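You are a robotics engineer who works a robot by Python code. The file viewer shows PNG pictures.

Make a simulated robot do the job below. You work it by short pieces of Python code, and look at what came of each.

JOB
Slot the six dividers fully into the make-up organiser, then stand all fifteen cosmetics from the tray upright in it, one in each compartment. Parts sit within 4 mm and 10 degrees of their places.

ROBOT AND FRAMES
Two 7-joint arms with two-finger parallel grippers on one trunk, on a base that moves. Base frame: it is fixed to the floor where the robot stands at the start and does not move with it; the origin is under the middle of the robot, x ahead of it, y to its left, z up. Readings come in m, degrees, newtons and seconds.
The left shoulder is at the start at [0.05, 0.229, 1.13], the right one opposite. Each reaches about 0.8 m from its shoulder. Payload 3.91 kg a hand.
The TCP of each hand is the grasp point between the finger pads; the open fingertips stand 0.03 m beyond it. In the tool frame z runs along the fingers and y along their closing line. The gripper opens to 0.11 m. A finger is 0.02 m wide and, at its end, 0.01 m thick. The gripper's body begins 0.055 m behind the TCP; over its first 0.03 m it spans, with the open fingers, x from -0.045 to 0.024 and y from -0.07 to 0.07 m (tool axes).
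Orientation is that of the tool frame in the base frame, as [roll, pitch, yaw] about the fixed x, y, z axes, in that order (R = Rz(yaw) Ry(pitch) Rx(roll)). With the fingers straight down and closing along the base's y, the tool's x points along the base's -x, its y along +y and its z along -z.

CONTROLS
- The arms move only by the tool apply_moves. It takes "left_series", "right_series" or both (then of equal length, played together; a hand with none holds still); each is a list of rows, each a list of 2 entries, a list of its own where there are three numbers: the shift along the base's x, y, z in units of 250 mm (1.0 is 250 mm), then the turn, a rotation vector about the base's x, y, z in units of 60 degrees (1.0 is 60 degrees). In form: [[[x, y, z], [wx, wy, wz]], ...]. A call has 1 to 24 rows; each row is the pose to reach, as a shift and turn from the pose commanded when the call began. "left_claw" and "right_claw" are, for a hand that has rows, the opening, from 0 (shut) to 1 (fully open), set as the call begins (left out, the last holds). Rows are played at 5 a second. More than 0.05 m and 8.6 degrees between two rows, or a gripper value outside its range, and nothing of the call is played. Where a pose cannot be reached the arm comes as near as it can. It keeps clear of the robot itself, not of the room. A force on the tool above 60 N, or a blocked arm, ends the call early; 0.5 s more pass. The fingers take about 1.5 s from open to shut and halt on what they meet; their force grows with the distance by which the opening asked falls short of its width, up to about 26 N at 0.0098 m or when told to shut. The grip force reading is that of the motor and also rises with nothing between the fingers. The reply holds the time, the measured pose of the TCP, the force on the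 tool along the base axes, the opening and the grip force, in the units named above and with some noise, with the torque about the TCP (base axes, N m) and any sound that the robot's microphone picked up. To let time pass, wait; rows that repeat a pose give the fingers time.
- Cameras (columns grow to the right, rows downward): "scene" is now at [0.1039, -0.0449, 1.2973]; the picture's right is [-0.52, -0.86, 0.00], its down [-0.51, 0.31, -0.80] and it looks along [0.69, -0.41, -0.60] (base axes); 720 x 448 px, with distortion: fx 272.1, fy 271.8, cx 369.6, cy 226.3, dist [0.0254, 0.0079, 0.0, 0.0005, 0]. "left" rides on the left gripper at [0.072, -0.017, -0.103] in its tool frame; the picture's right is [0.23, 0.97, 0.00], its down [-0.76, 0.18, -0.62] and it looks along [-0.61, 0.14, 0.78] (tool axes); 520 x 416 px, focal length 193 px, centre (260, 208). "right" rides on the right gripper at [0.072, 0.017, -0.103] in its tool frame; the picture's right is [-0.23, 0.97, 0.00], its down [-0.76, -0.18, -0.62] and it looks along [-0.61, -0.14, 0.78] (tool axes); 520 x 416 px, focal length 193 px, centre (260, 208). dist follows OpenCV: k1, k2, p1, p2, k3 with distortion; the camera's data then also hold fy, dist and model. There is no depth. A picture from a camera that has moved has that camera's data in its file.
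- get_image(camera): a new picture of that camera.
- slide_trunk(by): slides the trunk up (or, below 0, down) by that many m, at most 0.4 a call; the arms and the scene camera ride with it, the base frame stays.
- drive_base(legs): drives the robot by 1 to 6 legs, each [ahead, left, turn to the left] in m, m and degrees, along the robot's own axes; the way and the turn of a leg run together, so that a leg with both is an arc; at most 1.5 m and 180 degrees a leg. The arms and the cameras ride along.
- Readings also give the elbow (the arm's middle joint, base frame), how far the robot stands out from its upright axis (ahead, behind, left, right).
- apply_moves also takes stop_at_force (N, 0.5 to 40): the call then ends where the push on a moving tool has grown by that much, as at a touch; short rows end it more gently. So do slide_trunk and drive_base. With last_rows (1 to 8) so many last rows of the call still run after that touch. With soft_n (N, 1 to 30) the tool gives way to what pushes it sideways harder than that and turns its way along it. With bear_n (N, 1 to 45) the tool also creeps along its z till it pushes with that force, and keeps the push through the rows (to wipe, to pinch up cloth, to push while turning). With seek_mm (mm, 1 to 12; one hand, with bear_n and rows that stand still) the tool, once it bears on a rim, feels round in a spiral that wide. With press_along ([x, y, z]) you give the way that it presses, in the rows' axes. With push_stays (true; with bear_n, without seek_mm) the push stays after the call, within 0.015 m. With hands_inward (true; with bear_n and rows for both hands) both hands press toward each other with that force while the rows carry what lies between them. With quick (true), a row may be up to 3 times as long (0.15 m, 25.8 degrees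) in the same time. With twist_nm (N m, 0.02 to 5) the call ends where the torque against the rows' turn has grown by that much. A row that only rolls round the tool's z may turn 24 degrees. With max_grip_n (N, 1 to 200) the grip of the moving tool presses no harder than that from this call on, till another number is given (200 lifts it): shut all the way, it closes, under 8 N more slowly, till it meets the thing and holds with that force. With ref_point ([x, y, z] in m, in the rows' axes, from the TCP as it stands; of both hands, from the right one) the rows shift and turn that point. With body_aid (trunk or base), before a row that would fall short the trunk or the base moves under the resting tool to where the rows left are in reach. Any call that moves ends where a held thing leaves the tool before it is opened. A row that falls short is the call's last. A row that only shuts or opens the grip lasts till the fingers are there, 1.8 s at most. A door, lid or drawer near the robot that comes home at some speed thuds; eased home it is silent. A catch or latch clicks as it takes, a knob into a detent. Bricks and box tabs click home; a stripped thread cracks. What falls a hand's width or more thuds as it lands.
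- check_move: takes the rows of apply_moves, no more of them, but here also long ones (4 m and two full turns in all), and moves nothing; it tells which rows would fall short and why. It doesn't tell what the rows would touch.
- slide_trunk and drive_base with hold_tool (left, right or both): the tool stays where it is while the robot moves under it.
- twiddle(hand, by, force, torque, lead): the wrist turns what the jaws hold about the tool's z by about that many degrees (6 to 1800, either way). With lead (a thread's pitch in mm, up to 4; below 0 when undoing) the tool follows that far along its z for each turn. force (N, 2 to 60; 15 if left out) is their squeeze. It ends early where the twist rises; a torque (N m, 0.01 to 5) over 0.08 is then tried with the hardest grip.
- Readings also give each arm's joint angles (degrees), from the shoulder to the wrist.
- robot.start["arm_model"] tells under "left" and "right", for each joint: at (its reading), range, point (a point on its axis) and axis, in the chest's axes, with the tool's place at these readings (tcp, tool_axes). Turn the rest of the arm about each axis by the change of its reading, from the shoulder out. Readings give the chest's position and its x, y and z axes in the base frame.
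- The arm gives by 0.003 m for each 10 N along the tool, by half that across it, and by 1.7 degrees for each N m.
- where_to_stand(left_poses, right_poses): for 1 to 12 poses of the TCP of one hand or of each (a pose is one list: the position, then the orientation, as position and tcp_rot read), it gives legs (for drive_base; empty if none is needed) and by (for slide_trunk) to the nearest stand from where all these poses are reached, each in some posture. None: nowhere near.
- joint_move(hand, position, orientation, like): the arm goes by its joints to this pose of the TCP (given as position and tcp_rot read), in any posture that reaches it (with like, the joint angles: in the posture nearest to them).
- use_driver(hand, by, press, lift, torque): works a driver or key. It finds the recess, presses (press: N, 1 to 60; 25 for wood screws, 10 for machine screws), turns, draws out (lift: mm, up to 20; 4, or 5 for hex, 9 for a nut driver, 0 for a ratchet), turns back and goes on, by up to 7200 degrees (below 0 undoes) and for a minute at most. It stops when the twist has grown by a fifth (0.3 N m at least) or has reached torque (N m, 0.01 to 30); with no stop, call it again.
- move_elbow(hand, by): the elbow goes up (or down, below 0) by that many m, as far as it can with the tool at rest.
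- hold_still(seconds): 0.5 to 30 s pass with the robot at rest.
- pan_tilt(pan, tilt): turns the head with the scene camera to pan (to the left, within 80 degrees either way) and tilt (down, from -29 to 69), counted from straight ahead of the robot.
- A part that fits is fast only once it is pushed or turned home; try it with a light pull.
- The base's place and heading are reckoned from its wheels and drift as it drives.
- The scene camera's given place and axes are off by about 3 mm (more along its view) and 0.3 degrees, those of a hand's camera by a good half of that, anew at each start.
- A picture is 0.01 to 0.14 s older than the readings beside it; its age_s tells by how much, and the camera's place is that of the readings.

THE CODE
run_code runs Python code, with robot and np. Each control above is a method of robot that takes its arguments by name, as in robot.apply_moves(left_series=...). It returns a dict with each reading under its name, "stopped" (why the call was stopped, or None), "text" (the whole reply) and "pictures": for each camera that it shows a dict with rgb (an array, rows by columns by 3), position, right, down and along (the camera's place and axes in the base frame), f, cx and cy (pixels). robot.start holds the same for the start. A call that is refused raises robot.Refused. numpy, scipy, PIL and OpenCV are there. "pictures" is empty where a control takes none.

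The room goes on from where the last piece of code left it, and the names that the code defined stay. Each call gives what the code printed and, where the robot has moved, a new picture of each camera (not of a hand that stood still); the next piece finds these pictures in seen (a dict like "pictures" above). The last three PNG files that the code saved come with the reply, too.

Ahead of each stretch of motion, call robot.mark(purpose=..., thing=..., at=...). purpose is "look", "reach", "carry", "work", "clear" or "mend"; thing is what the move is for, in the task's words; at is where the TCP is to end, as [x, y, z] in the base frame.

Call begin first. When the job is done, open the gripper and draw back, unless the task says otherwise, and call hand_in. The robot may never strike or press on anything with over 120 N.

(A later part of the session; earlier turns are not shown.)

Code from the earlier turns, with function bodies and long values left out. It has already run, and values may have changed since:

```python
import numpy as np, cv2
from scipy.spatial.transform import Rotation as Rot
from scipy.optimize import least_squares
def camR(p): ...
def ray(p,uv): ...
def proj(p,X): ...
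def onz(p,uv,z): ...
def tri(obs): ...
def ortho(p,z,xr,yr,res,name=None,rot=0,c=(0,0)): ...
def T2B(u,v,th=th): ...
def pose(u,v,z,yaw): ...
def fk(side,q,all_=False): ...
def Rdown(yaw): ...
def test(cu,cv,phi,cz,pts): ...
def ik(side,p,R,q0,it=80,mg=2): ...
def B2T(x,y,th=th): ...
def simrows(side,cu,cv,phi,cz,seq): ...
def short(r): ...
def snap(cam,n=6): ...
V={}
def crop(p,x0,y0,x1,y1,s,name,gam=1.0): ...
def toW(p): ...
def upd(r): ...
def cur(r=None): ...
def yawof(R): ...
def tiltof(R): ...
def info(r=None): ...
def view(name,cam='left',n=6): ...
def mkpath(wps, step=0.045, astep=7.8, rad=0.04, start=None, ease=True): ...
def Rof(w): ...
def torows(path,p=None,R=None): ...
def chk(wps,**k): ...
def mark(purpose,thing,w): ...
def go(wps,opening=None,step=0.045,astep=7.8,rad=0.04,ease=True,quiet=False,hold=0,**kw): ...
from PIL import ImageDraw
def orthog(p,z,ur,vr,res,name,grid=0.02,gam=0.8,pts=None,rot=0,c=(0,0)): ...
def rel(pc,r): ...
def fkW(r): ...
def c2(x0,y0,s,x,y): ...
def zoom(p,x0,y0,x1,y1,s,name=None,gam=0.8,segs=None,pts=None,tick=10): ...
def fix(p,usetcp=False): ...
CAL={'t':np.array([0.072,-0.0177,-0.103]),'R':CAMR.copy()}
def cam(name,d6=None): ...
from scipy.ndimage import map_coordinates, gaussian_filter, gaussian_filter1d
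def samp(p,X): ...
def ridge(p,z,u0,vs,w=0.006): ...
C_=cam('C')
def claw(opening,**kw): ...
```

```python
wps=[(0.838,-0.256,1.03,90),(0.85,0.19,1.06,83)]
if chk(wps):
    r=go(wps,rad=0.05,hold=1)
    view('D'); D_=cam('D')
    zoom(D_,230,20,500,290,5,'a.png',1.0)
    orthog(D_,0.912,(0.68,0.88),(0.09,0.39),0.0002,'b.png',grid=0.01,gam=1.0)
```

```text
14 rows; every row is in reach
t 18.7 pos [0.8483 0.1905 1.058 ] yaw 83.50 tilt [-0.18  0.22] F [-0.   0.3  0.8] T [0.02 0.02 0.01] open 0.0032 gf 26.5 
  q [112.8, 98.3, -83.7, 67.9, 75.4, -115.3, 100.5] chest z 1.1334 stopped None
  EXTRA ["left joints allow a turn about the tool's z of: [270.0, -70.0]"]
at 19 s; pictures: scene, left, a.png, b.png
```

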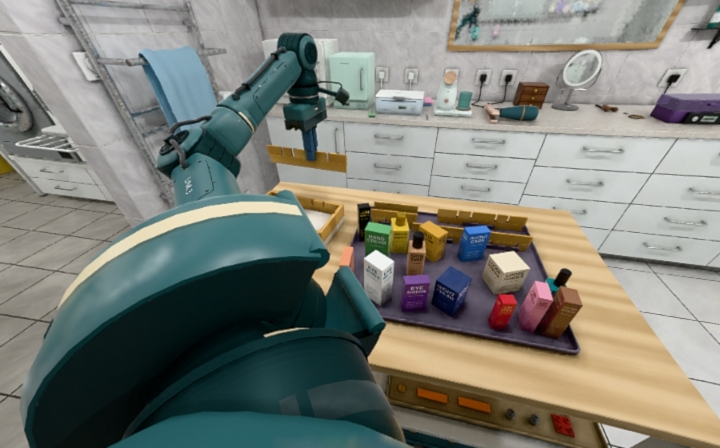

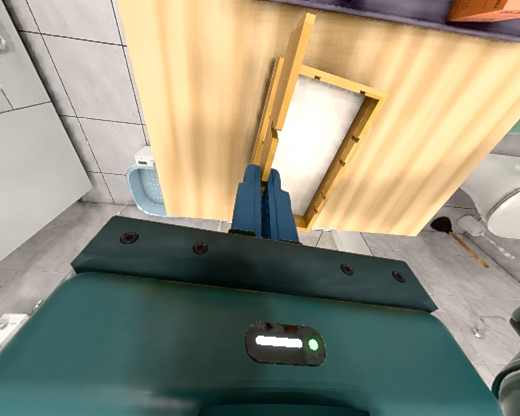

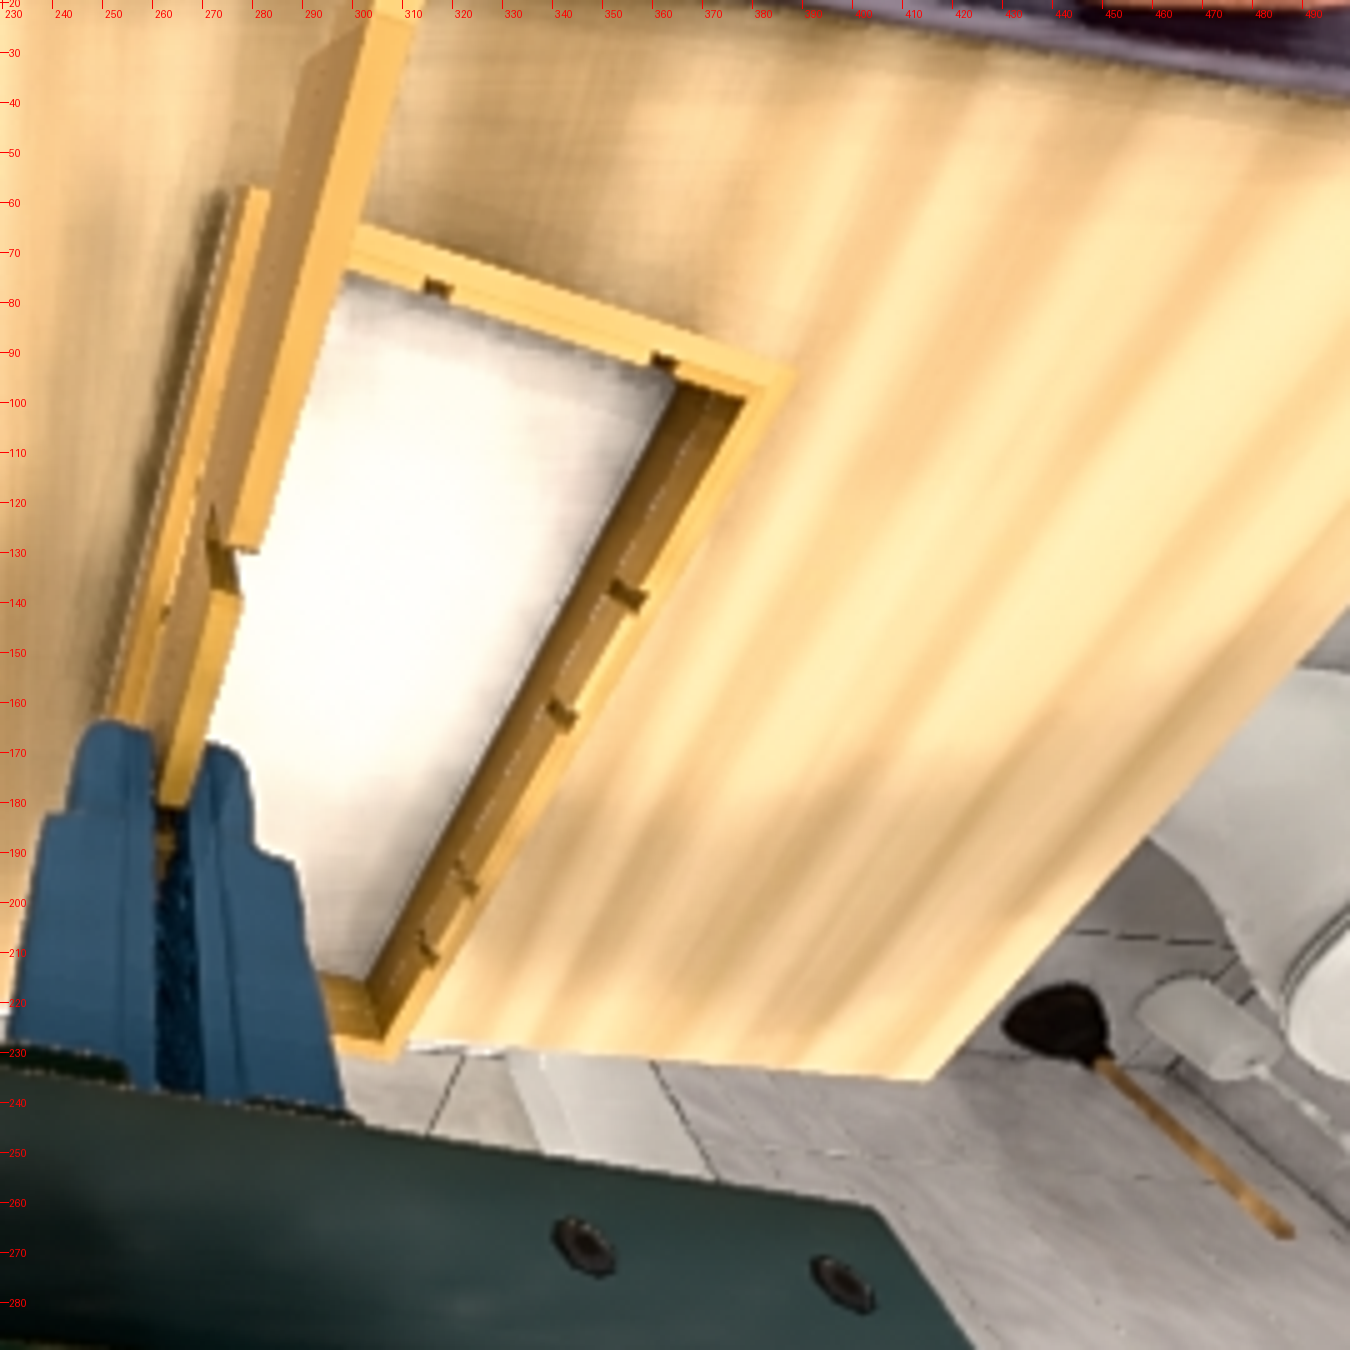

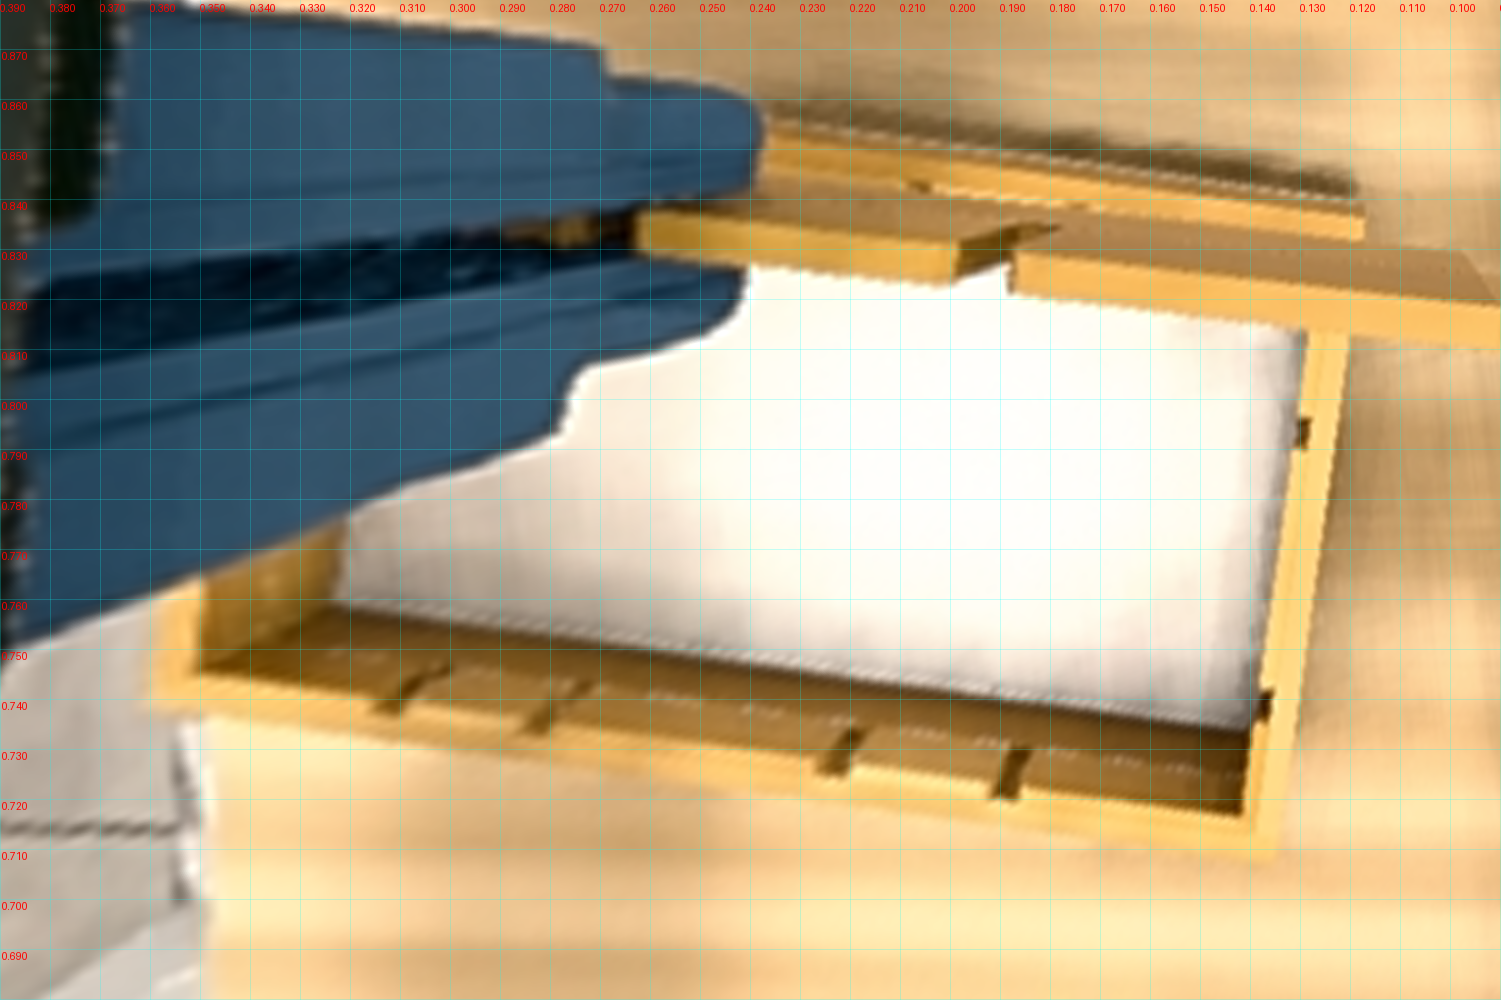

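```python
TOOLCAM=dict(position=CAL['t'],right=CAL['R'][0],down=CAL['R'][1],along=CAL['R'][2],f=193.3,cx=259.5,cy=207.5)
def onx(p,uv,x):
    d=ray(p,uv); return p['position']+d*((x-p['position'][0])/d[:,0])[:,None]
def ony(p,uv,y):
    d=ray(p,uv); return p['position']+d*((y-p['position'][1])/d[:,1])[:,None]
print('tip inner',onz(TOOLCAM,[(252.3,163.7),(274.3,168.4),(267.6,188.5)],0.03))
for x in (0.008,0.01): print(x,onx(TOOLCAM,[(274.3,168.4),(286,172),(290,191),(297,193),(310,242),(283,240),(238.5,163),(235,180),(228.5,180),(219,225)],x))
def Rz(a): return Rot.from_euler('z',a,degrees=True).as_matrix()
def box(lo,hi,R=np.eye(3),o=np.zeros(3)):
    lo,hi=np.array(lo,float),np.array(hi,float); return (o+R@((lo+hi)/2),np.abs(hi-lo)/2,R)
def hidden(c,X,boxes,eps=0.0004):
    h=np.zeros(len(X),bool)
    for (o,hs,R) in boxes:
        a=(c-o)@R; d=(X-c)@R; d=np.where(np.abs(d)<1e-12,1e-12,d); hh=hs-eps
        t1=(-hh-a)/d; t2=(hh-a)/d
        tn=np.minimum(t1,t2).max(1); tf=np.maximum(t1,t2).min(1)
        h|=(tn<tf)&(tn<1)&(tf>0)
    return h
def gripboxes(p):
    o=p['open']/2; R=p['R']; t=p['tcp']; B=[]
    for s in (1,-1):
        B.append(box([-0.012,s*(o-0.001),0.0],[0.012,s*(o+0.0135),0.033],R,t))
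        B.append(box([-0.013,s*(o-0.001),-0.07],[0.013,s*(o+0.022),0.012],R,t))
    return B
def inimg(p,uv):
    h,w=p['rgb'].shape[:2]; ok=(uv[:,0]>3)&(uv[:,0]<w-4)&(uv[:,1]>3)&(uv[:,1]<h-4)
    if p.get('cam')=='left':
        lim=216+(uv[:,0]-115)*(261-216)/(405-115)-4
        side=(uv[:,0]<50+(262-uv[:,1]).clip(0)*1.0)|(uv[:,0]>440+(uv[:,1]-270).clip(-40,200)*0.6)
        ok&=(uv[:,1]<lim)|(side&(uv[:,1]<270))
        if p['open']>0.09: ok&=~((uv[:,0]<135)&(uv[:,1]>200))
    return ok
def findedge(p,X0,X1,r=2.5,sig=1.5):
    # X0 points, X1 points a little along the edge; returns px, normal, offset, strength
    a=proj(p,X0); b=proj(p,X1); t=b-a; t/=np.linalg.norm(t,axis=1)[:,None]+1e-12; n=np.c_[-t[:,1],t[:,0]]
    if '_sp' not in p:
        from scipy.ndimage import spline_filter
        p['_sp']=[spline_filter(p['rgb'][...,c].astype(np.float32),3) for c in range(3)]
    ss=np.arange(-r-1,r+1.001,0.125); tt=np.array([-1,0,1.])
    q=a[:,None,None,:]+ss[None,:,None,None]*n[:,None,None,:]+tt[None,None,:,None]*t[:,None,None,:]
    pr=np.stack([map_coordinates(p['_sp'][c],[q[...,1].ravel(),q[...,0].ravel()],order=3,prefilter=False,mode='nearest').reshape(q.shape[:3]).mean(2) for c in range(3)],-1)
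    g=np.linalg.norm(gaussian_filter1d(pr,3,axis=1,order=1,mode='nearest'),axis=2)*8
    pk=np.zeros_like(g,bool); pk[:,1:-1]=(g[:,1:-1]>=g[:,:-2])&(g[:,1:-1]>g[:,2:]); pk&=np.abs(ss)<=r
    sc=np.where(pk,np.sqrt(g)*np.exp(-ss**2/(2*sig**2)),0); k=sc.argmax(1); k=np.clip(k,1,len(ss)-2); i=np.arange(len(k))
    den=g[i,k-1]-2*g[i,k]+g[i,k+1]; off=ss[k]+0.125*np.where(den<-1e-9,0.5*(g[i,k-1]-g[i,k+1])/np.minimum(den,-1e-9),0)
    return a+n*off[:,None],n,off,np.where(sc[i,k]>0,g[i,k],0)
ORG=dict(u=0.719,v=0.141,psi=-7.4,z=0.917,W=0.112,L=0.207,t=0.008,h=0.045,a1=0.0225,a2=0.077,b1=0.0465,b2=0.0805,b3=0.1395,b4=0.1685,g=0.0055,dg=0.003,hg=0.022,hb=0.012)
def orgframe(O): return Rz(O['psi']),np.array([O['u'],O['v'],O['z']])
def o2w(x,O=None):
    R,o=orgframe(O or ORG); return np.array(x,float)@R.T+o
def w2o(x,O=None):
    R,o=orgframe(O or ORG); return (np.array(x,float)-o)@R
def orgsegs(O):
    W,L,t,h,g,dg=[O[k] for k in ('W','L','t','h','g','dg')]; S=[]; m=0.0015
    As=[O['a1'],O['a2']]; Bs=[O[k] for k in ('b1','b2','b3','b4')]
    def runs(cs,T):
        e=[0]+[x for c in cs for x in (c-g/2,c+g/2)]+[T]; return [(e[i]+m,e[i+1]-m) for i in range(0,len(e),2)]
    for a,s in ((0,-1),(W,1)):
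        for r0,r1 in runs(Bs,L): S.append(((a,r0,0),(a,r1,0)))
        S.append(((a+s*t,-t+m,0),(a+s*t,L+t-m,0))); S.append(((a,m,-h),(a,L-m,-h))); S.append(((a+s*t,-t+m,-h),(a+s*t,L+t-m,-h)))
        for c in Bs:
            S.append(((a+s*dg,c-0.001,0),(a+s*dg,c+0.001,0)))
            for e in (-1,1):
                S.append(((a+s*dg*0.35,c+e*g/2,0),(a+s*dg*0.65,c+e*g/2,0))); S.append(((a,c+e*g/2,-0.003),(a,c+e*g/2,-O['hg']+0.003)))
    for b,s in ((0,-1),(L,1)):
        for r0,r1 in runs(As,W): S.append(((r0,b,0),(r1,b,0)))
        S.append(((-t+m,b+s*t,0),(W+t-m,b+s*t,0))); S.append(((m,b,-h),(W-m,b,-h))); S.append(((-t+m,b+s*t,-h),(W+t-m,b+s*t,-h)))
        for c in As:
            S.append(((c-0.001,b+s*dg,0),(c+0.001,b+s*dg,0)))
            for e in (-1,1):
                S.append(((c+e*g/2,b+s*dg*0.35,0),(c+e*g/2,b+s*dg*0.65,0))); S.append(((c+e*g/2,b,-0.003),(c+e*g/2,b,-O['hg']+0.003)))
    return o2w(np.array(S,float),O)
def orgboxes(O):
    R,o=orgframe(O); W,L,t,h=[O[k] for k in ('W','L','t','h')]
    return [box([-t,-t,-h],[0,L+t,0],R,o),box([W,-t,-h],[W+t,L+t,0],R,o),box([-t,-t,-h],[W+t,0,0],R,o),box([-t,L,-h],[W+t,L+t,0],R,o),box([-t,-t,-h-O['hb']],[W+t,L+t,-h],R,o)]
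def visible(p,X,boxes):
    uv=proj(p,X); ok=inimg(p,uv)&(((X-p['position'])@p['along'])>0.02)
    B=boxes+(gripboxes(p) if p.get('cam')=='left' else [])
    return ok&~hidden(p['position'],X,B)
def samples(p,S,boxes,px=3.0):
    I=[];T=[]
    for i,s in enumerate(S):
        q=proj(p,s); n=int(np.clip(np.linalg.norm(q[1]-q[0])/px,1,80)); I+= [i]*n; T+=list((np.arange(n)+0.5)/n)
    I=np.array(I);T=np.array(T); X=S[I,0]+(S[I,1]-S[I,0])*T[:,None]; ok=visible(p,X,boxes)
    return I[ok],T[ok]
def overlay(p,S,boxes,roi,s,name=None,gam=0.9,col=(0,255,255,255),extra=None):
    I,T=samples(p,S,boxes,1.0); uv=proj(p,S[I,0]+(S[I,1]-S[I,0])*T[:,None])
    if roi is None:
        lo=np.maximum(uv.min(0)-12,0).astype(int); hi=np.minimum(uv.max(0)+12,p['rgb'].shape[1::-1]).astype(int); roi=(lo[0],lo[1],hi[0],hi[1])
    if s is None: s=int(max(2,min(12,1300//max(roi[2]-roi[0],roi[3]-roi[1]))))
    Im=zoom(p,*[int(x) for x in roi],s,None,gam); D=ImageDraw.Draw(Im)
    for q in uv: x,y=(q[0]-roi[0]+0.5)*s,(q[1]-roi[1]+0.5)*s; D.rectangle([x-0.5,y-0.5,x+0.5,y+0.5],fill=col)
    if extra is not None:
        for q in extra: x,y=(q[0]-roi[0]+0.5)*s,(q[1]-roi[1]+0.5)*s; D.ellipse([x-1.5,y-1.5,x+1.5,y+1.5],fill=(255,0,255))
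    if name: Im.save(name)
    return Im
held=lambda p:[box([-0.125,-0.004,0.005],[0.092,0.004,0.058],p['R'],p['tcp'])]
overlay(D_,orgsegs(ORG),orgboxes(ORG)+held(D_),None,None,'a.png')
overlay(cam('A'),orgsegs(ORG),orgboxes(ORG),None,None,'b.png')
```

```text
tip inner [[ 0.008  -0.0082  0.03  ]
 [ 0.008   0.0088  0.03  ]
 [-0.0107  0.0084  0.03  ]]
0.008 [[ 0.008   0.0088  0.03  ]
 [ 0.008   0.0179  0.0282]
 [ 0.008   0.0177  0.0023]
 [ 0.008   0.0224  0.0016]
 [ 0.008   0.0223 -0.0404]
 [ 0.008   0.0085 -0.0419]
 [ 0.008  -0.0183  0.0264]
 [ 0.008  -0.0185  0.0024]
 [ 0.008  -0.0224  0.0009]
 [ 0.008  -0.0218 -0.039 ]]
0.01 [[ 0.01    0.008   0.0259]
 [ 0.01    0.0168  0.0241]
 [ 0.01    0.0166 -0.001 ]
 [ 0.01    0.0212 -0.0017]
 [ 0.01    0.0211 -0.0423]
 [ 0.01    0.0077 -0.0438]
 [ 0.01   -0.0183  0.0224]
 [ 0.01   -0.0185 -0.0009]
 [ 0.01   -0.0222 -0.0024]
 [ 0.01   -0.0216 -0.041 ]]
at 19 s; pictures: a.png, b.png
```

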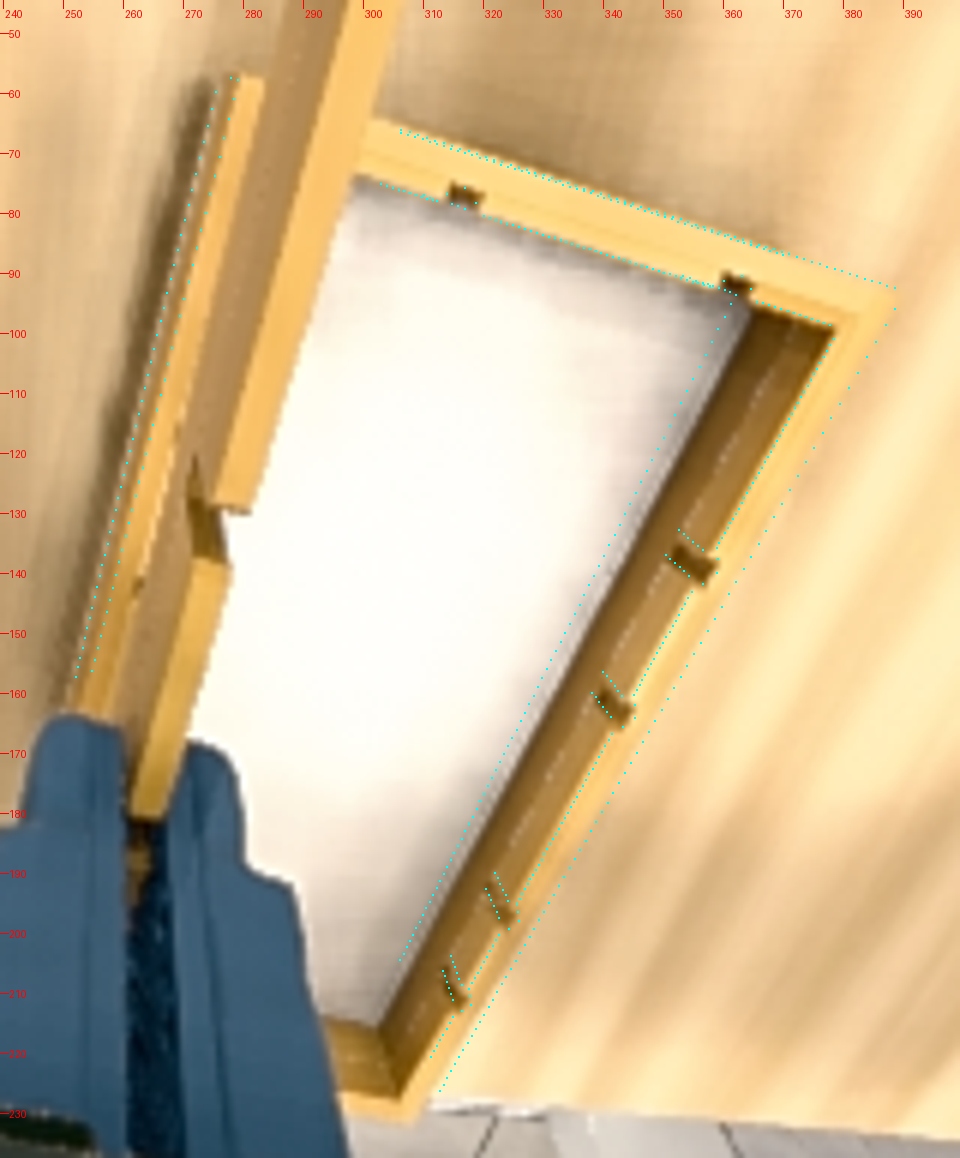

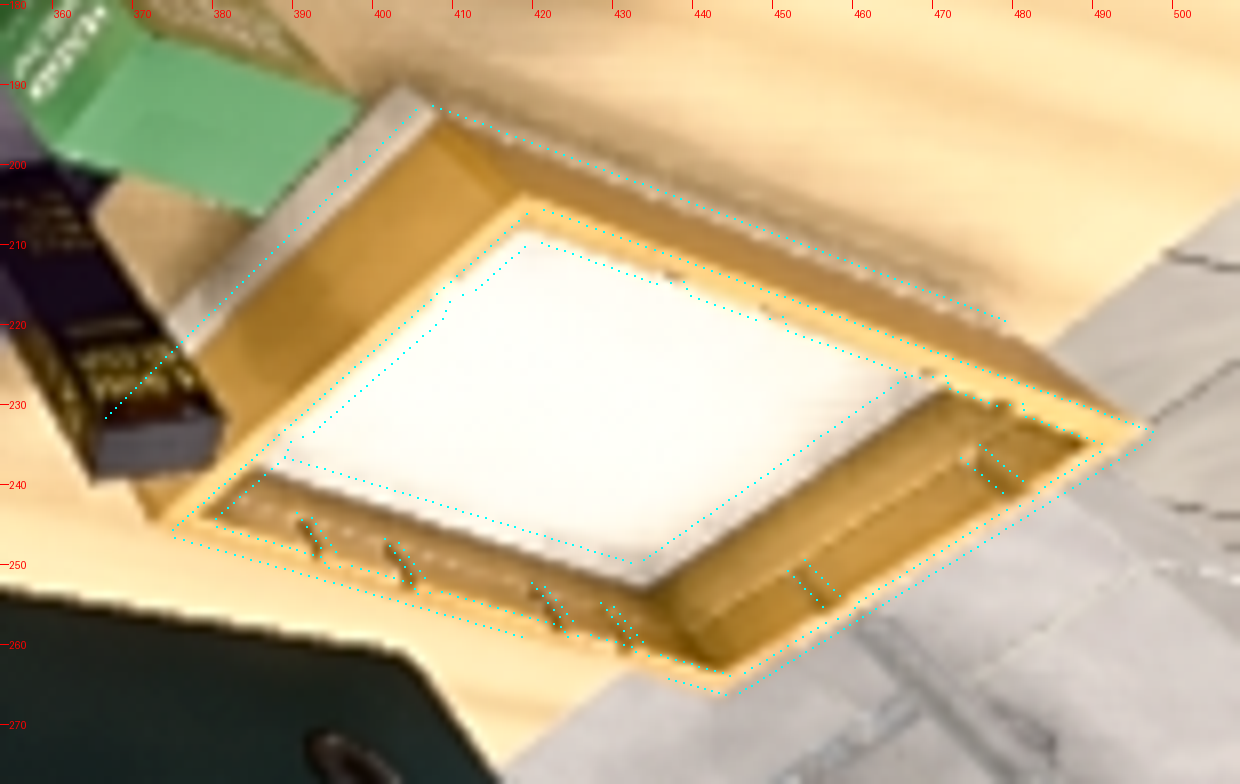

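```python
def fit(M,free,segfn,boxfn,views,rs=(3,2,1.5,1.2),prior=None,vs=(0.0006,0.12),extra=None,verbose=True,ming=6,wv=None):
    M=dict(M); M0=dict(M); D6={k:np.zeros(6) for k in views}; sc={k:(0.3 if k.startswith(('psi','yaw','rx','ry')) else 0.001) for k in free}
    base={k:cam(k) for k in views}
    def pv(k,d):
        p=dict(base[k]); R=Rot.from_rotvec(d[3:]).as_matrix()
        p['position']=p['position']+d[:3]
        for a in ('right','down','along'): p[a]=R@p[a]
        if 'tcp' in p and p.get('cam')=='left': p['tcp']=p['position']+R@(base[k]['tcp']-base[k]['position']); p['R']=R@p['R']
        return p
    s6={k:np.r_[[vs[0]*(1 if base[k].get('cam')=='left' else 6)]*3,[np.radians(vs[1])*(1 if base[k].get('cam')=='left' else 3)]*3] for k in views}
    for r in rs:
        obs={}
        S=segfn(M)
        for k in views:
            p=pv(k,D6[k]); I,T=samples(p,S,boxfn(M)+(extra(k,p) if extra else []))
            if len(I)==0: continue
            d=S[I,1]-S[I,0]; X=S[I,0]+d*T[:,None]
            q,n,off,g=findedge(p,X,X+d*0.01,r,r*0.6); base[k]['_sp']=p['_sp']; ok=g>ming
            obs[k]=(I[ok],T[ok],q[ok],n[ok],np.clip(g[ok]/30,0.3,1)*(wv.get(k,1) if wv else 1))
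        def un(x):
            m=dict(M); 
            for i,k in enumerate(free): m[k]=M0[k]+x[i]*sc[k]
            return m,{k:x[len(free)+6*j:len(free)+6*j+6]*s6[k] for j,k in enumerate(views)}
        def res(x,raw=False):
            m,d6=un(x); S=segfn(m); out=[];rw={}
            for k,(I,T,q,n,w) in obs.items():
                e=((proj(pv(k,d6[k]),S[I,0]+(S[I,1]-S[I,0])*T[:,None])-q)*n).sum(1); rw[k]=e
                e=e/0.35; out.append(w*np.sign(e)*np.sqrt(np.log1p(e*e)+1e-12)*0.7)
            if raw: return rw
            out.append(x[len(free):]); out.append(np.array([x[i]*sc[k]/((prior or {}).get(k,sc[k]*10)) for i,k in enumerate(free)]))
            return np.concatenate(out)
        x0=np.r_[[(M[k]-M0[k])/sc[k] for k in free],np.concatenate([D6[k]/s6[k] for k in views])]
        sol=least_squares(res,x0,max_nfev=25,diff_step=None); M,D6=un(sol.x)
    if verbose:
        sd=np.sqrt(np.diag(np.linalg.inv(sol.jac.T@sol.jac)))
        print(' '.join('%s=%.4f(%.4f)'%(k,M[k],sd[i]*sc[k]) for i,k in enumerate(free)))
        for k,e in res(sol.x,True).items(): print('  ',k,len(e),'mad %.2f'%np.median(np.abs(e)),(D6[k][:3]*1000).round(1),np.degrees(D6[k][3:]).round(2))
    return M,{k:pv(k,D6[k]) for k in views}
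ORG.update(u=0.7165,v=0.1413,z=0.913,h=0.036,L=0.210,b1=0.0478,b2=0.0825,b3=0.1415,b4=0.171,hg=0.018,W=0.113)
ex=lambda k,p:(held(p) if k in ('D',) else [box([0.75,0.03,0.86],[0.80,0.075,0.965])])
O,PV=fit(ORG,[k for k in ORG if k not in ('hg','hb')],orgsegs,orgboxes,['D','A','A_scene'][:2],extra=ex)
overlay(PV['D'],orgsegs(O),orgboxes(O)+held(PV['D']),None,None,'a.png')
overlay(PV['A'],orgsegs(O),orgboxes(O),None,None,'b.png')
```

```text
u=0.7174(0.0006) v=0.1419(0.0007) psi=-7.8904(0.1020) z=0.9115(0.0009) W=0.1136(0.0004) L=0.2113(0.0008) t=0.0083(0.0001) h=0.0341(0.0003) a1=0.0226(0.0004) a2=0.0779(0.0005) b1=0.0474(0.0004) b2=0.0825(0.0006) b3=0.1424(0.0007) b4=0.1724(0.0008) g=0.0062(0.0004) dg=0.0029(0.0003)
   D 282 mad 0.11 [ 0.2 -0.2  0.1] [ 0.06 -0.15 -0.04]
   A 241 mad 0.13 [-0.2  0.2 -0.1] [-0.01  0.11  0.14]
at 19 s; pictures: a.png, b.png
```

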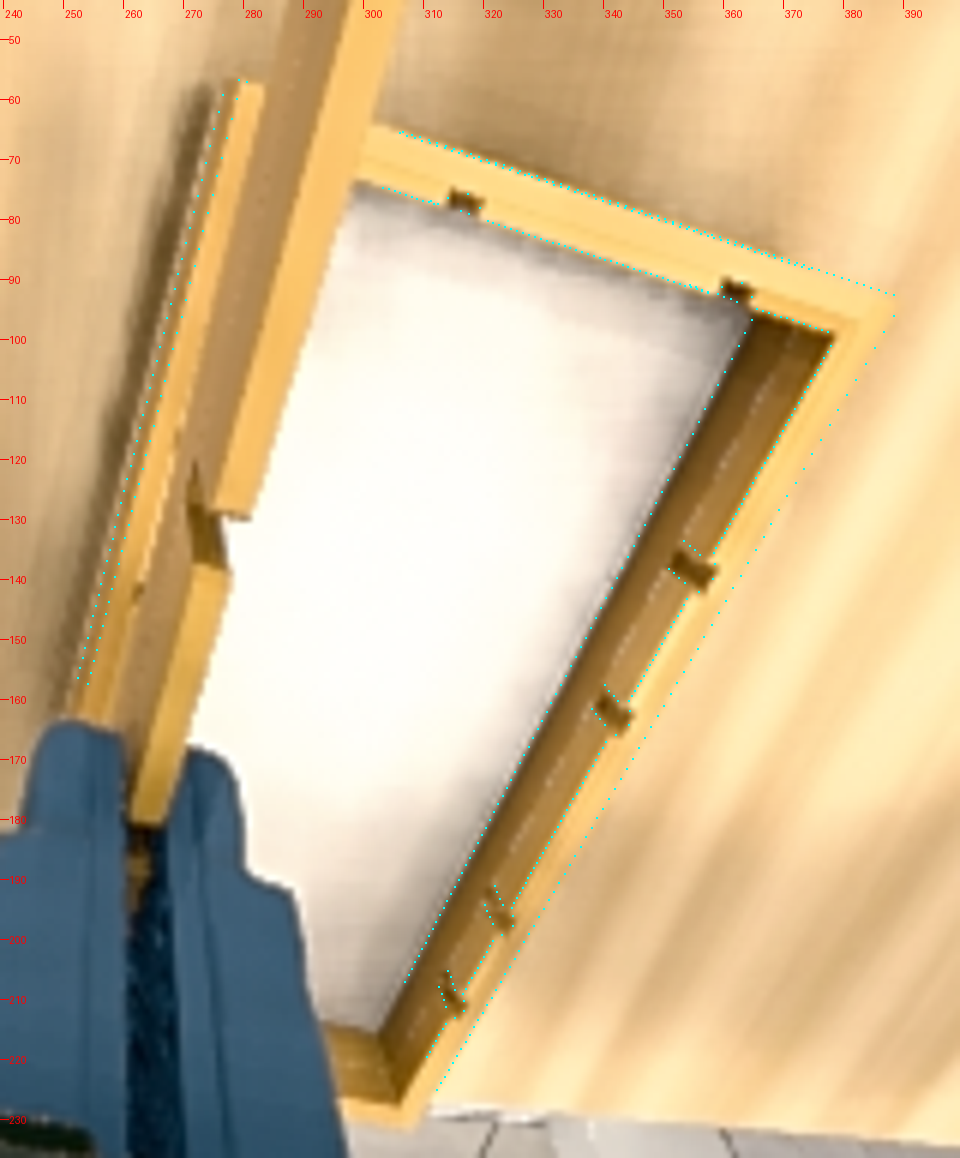

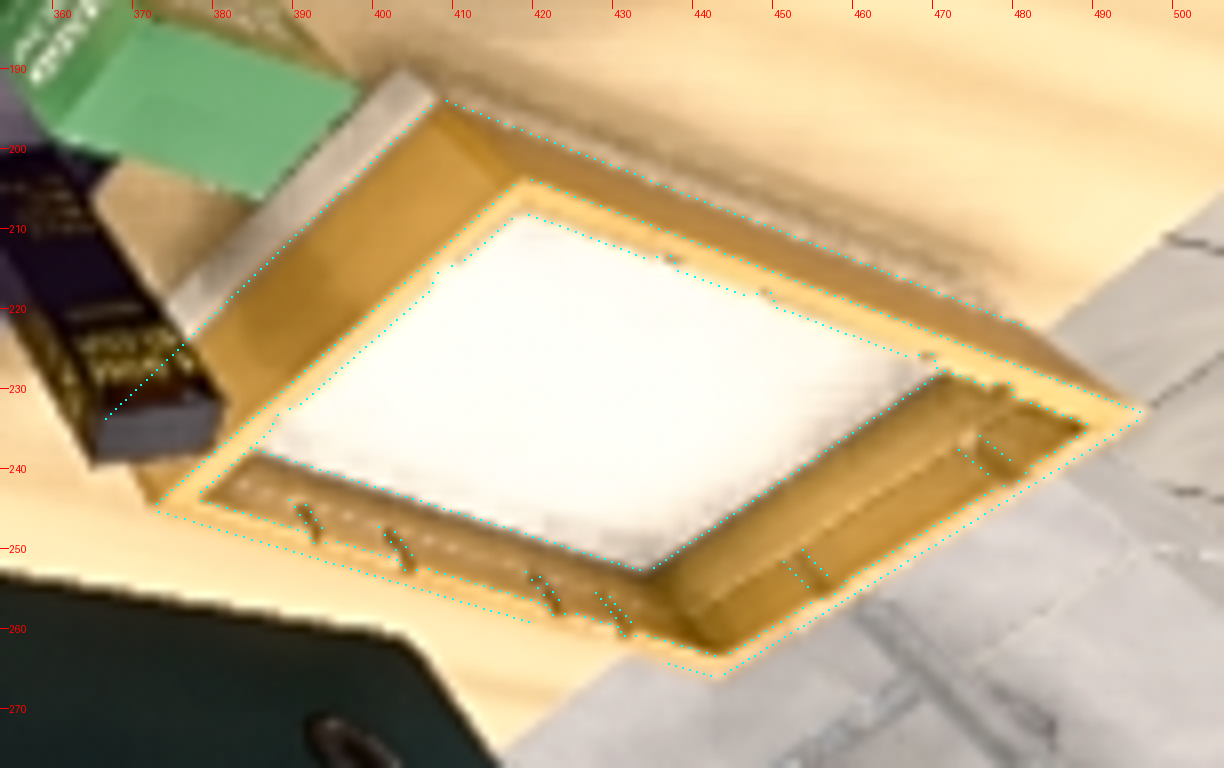

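```python
ORG=O
def divlocal(Ld,slots,up,D):
    td,hd,e,he,gs,hs=[D[k] for k in ('td','hd','e','he','gs','hs')]; m=0.001; S=[]
    ed=[0]+[x for c in slots for x in (c-gs/2,c+gs/2)]+[Ld]; runs=[[ed[i],ed[i+1]] for i in range(0,len(ed),2)]
    for a in (-td/2,td/2):
        if up:
            for i,(r0,r1) in enumerate(runs): S.append(((a,r0-(e if i==0 else 0)+m,0),(a,r1+(e if i==len(runs)-1 else 0)-m,0)))
            S.append(((a,m,-hd),(a,Ld-m,-hd)))
            for c in slots:
                for s in (-1,1): S.append(((a,c+s*gs/2,-0.002),(a,c+s*gs/2,-hs+0.002)))
        else:
            S.append(((a,-e+m,0),(a,Ld+e-m,0)))
            for r0,r1 in runs: S.append(((a,r0+m,-hd),(a,r1-m,-hd)))
            for c in slots:
                for s in (-1,1): S.append(((a,c+s*gs/2,-hd+0.002),(a,c+s*gs/2,-hd+hs-0.002)))
        for b0,b1 in ((-e,0),(Ld+e,Ld)):
            S.append(((a,b0,-m),(a,b0,-he+m))); S.append(((a,b1,-he-m),(a,b1,-hd+m)))
    for b in [-e,Ld+e]+([c+s*gs/2 for c in slots for s in (-1,1)] if up else []):
        S.append(((-td/2+m,b,0),(td/2-m,b,0)))
    Bx=[([-td/2,-e,-he],[td/2,0,0]),([-td/2,Ld,-he],[td/2,Ld+e,0])]
    if up: Bx+=[([-td/2,0,-hd],[td/2,Ld,-hs])]+[([-td/2,r0-(e if r0==0 else 0),-(he if r0==0 else hd)],[td/2,r1,0]) for r0,r1 in runs]+[([-td/2,0,-hd],[td/2,runs[0][1],0])]
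    else: Bx+=[([-td/2,0,-hd+hs],[td/2,Ld,0]),([-td/2,-e,-he],[td/2,Ld+e,0])]+[([-td/2,r0,-hd],[td/2,r1,0]) for r0,r1 in runs]
    return np.array(S,float),Bx
DV=dict(td=0.004,hd=0.034,e=0.0028,he=0.017,gs=0.0052,hs=0.017,Ll=0.2085,s1=0.0465,s2=0.0805,s3=0.141,s4=0.171,Ls=0.111,r1=0.0215,r2=0.0768,zt=0.912,
        u2=0.837,v2=-0.3425,psi2=0.,u3=0.8765,v3=-0.3425,psi3=0.,u1=0.7977,v1=-0.3343,psi1=0.)
def place(S,Bx,R,o): return S@R.T+o,[box(lo,hi,R,o) for lo,hi in Bx]
def rack(D,which=(1,2,3)):
    sl=[D['s%d'%i] for i in (1,2,3,4)]; SS=[];BB=[]
    for w in which:
        S,Bx={1:lambda:divlocal(D['Ls'],[D['r1'],D['r2']],False,D),2:lambda:divlocal(D['Ll'],sl,True,D),3:lambda:divlocal(D['Ll'],[D['Ll']-s for s in sl[::-1]],True,D)}[w]()
        S,B=place(S,Bx,Rz(D['psi%d'%w]),np.array([D['u%d'%w],D['v%d'%w],D['zt']])); SS.append(S);BB+=B
        BB.append(box([D['u%d'%w]-0.006,D['v%d'%w]+(0.014 if w==1 else 0.055),0.86],[D['u%d'%w]+0.006,D['v%d'%w]+(0.098 if w==1 else 0.155),0.886]))
    return np.concatenate(SS),BB
blue=[box([0.745,-0.225,0.865],[0.785,-0.175,0.95])]
D2,PV=fit(DV,[k for k in DV if k not in ('hs','he')],lambda D:rack(D)[0],lambda D:rack(D)[1],['A','B','C'],extra=lambda k,p:blue)
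for k,n in (('B','a.png'),('C','b.png'),('A','c.png')): overlay(PV[k],rack(D2)[0],rack(D2)[1],None,None,n,gam=0.7)
```

```text
td=0.0041(0.0000) hd=0.0440(0.0004) e=0.0029(0.0001) gs=0.0048(0.0002) Ll=0.2076(0.0012) s1=0.0470(0.0003) s2=0.0805(0.0005) s3=0.1401(0.0009) s4=0.1684(0.0010) Ls=0.1110(0.0100) r1=0.0215(0.0100) r2=0.0768(0.0100) zt=0.9107(0.0008) u2=0.8368(0.0004) v2=-0.3426(0.0005) psi2=0.1037(0.0884) u3=0.8766(0.0005) v3=-0.3424(0.0005) psi3=0.0948(0.0930) u1=0.7971(0.0005) v1=-0.3341(0.0005) psi1=0.1308(0.1127)
   A 84 mad 0.17 [ 0.   0.1 -0.1] [0.02 0.02 0.02]
   B 314 mad 0.08 [-0.3  0.1  0.4] [0.02 0.07 0.  ]
   C 440 mad 0.08 [ 0.3 -0.2 -0.3] [-0.04  0.03  0.01]
at 19 s; pictures: a.png, b.png, c.png
```

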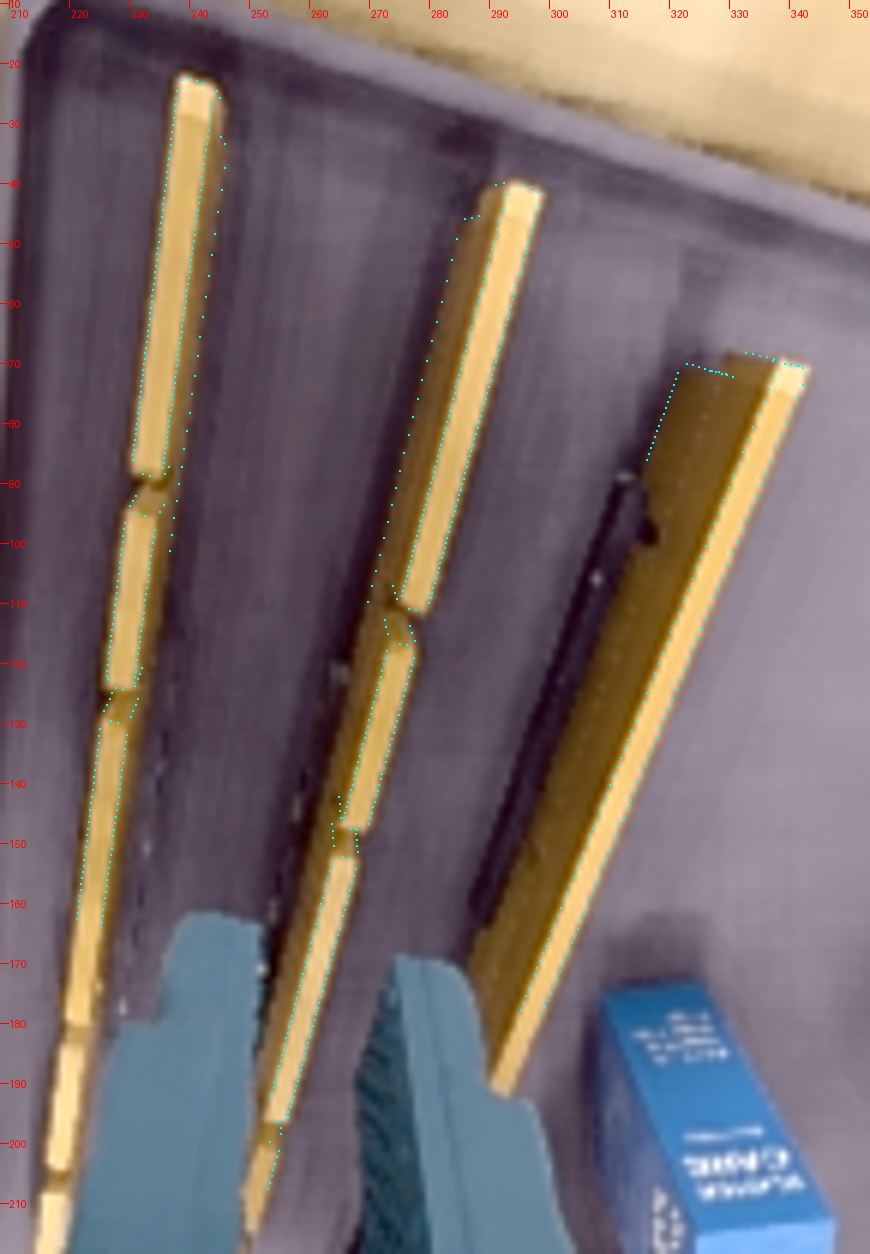

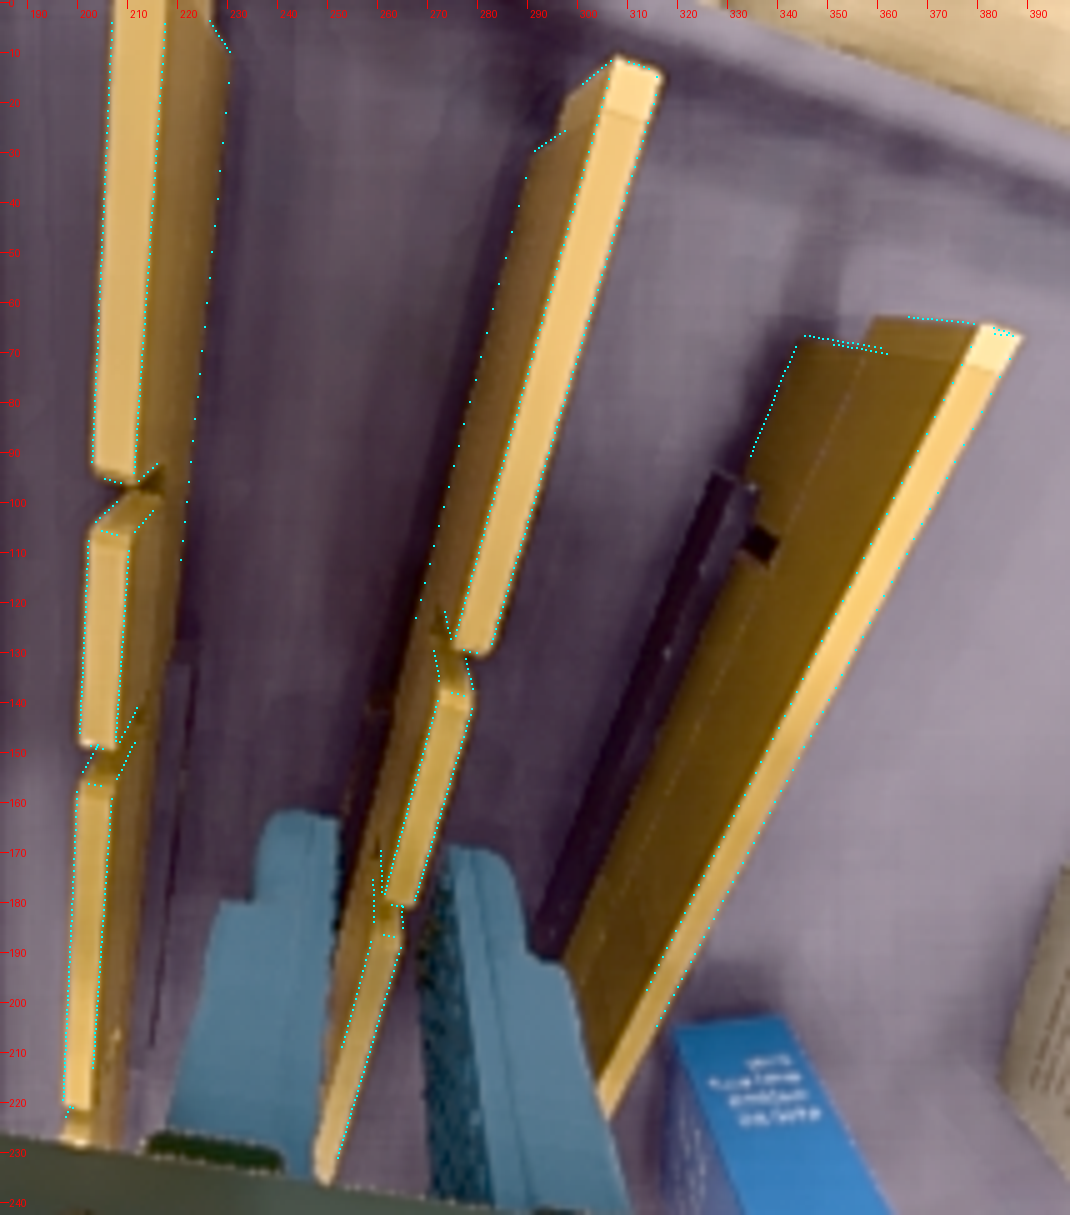

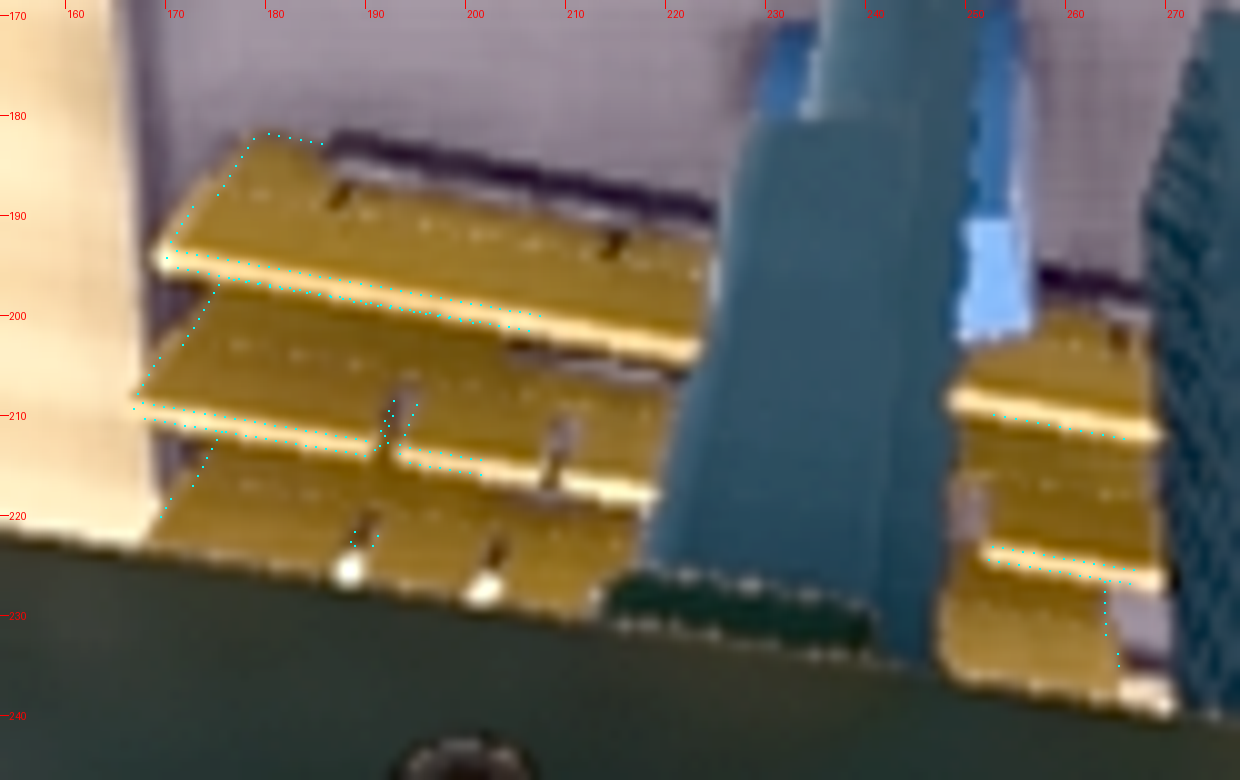

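```python
DV=D2; DV.update(he=0.027,hs=0.027)
w=o2w([ORG['a2'],0.0875,0]); yaw=90+ORG['psi']
wps=[(w[0]+0.003,w[1]-0.002,1.0,yaw),(w[0],w[1],0.974,yaw)]
mark('carry','long divider',(w[0],w[1],0.93))
if chk(wps+[(w[0],w[1],0.928,yaw)]):
    r=go(wps,step=0.035,hold=1)
    view('E'); E_=cam('E'); print(w,yaw)
    overlay(E_,orgsegs(ORG),orgboxes(ORG)+held(E_),(150,0,460,260),5,'a.png')
```

```text
5 rows; every row is in reach
t 20.3 pos [0.8074 0.2183 0.9749] yaw 82.10 tilt [-0.32 -0.16] F [0.1 0.  0. ] T [0.   0.02 0.  ] open 0.0032 gf 26.0 
  q [103.9, 113.0, -92.3, 82.3, 83.6, -99.4, 101.9] chest z 1.1419 stopped None
  EXTRA ["left joints allow a turn about the tool's z of: [270.0, -70.0]"]
[0.8065 0.2179 0.9115] 82.10958081135092
at 20 s; pictures: scene, left, a.png
```

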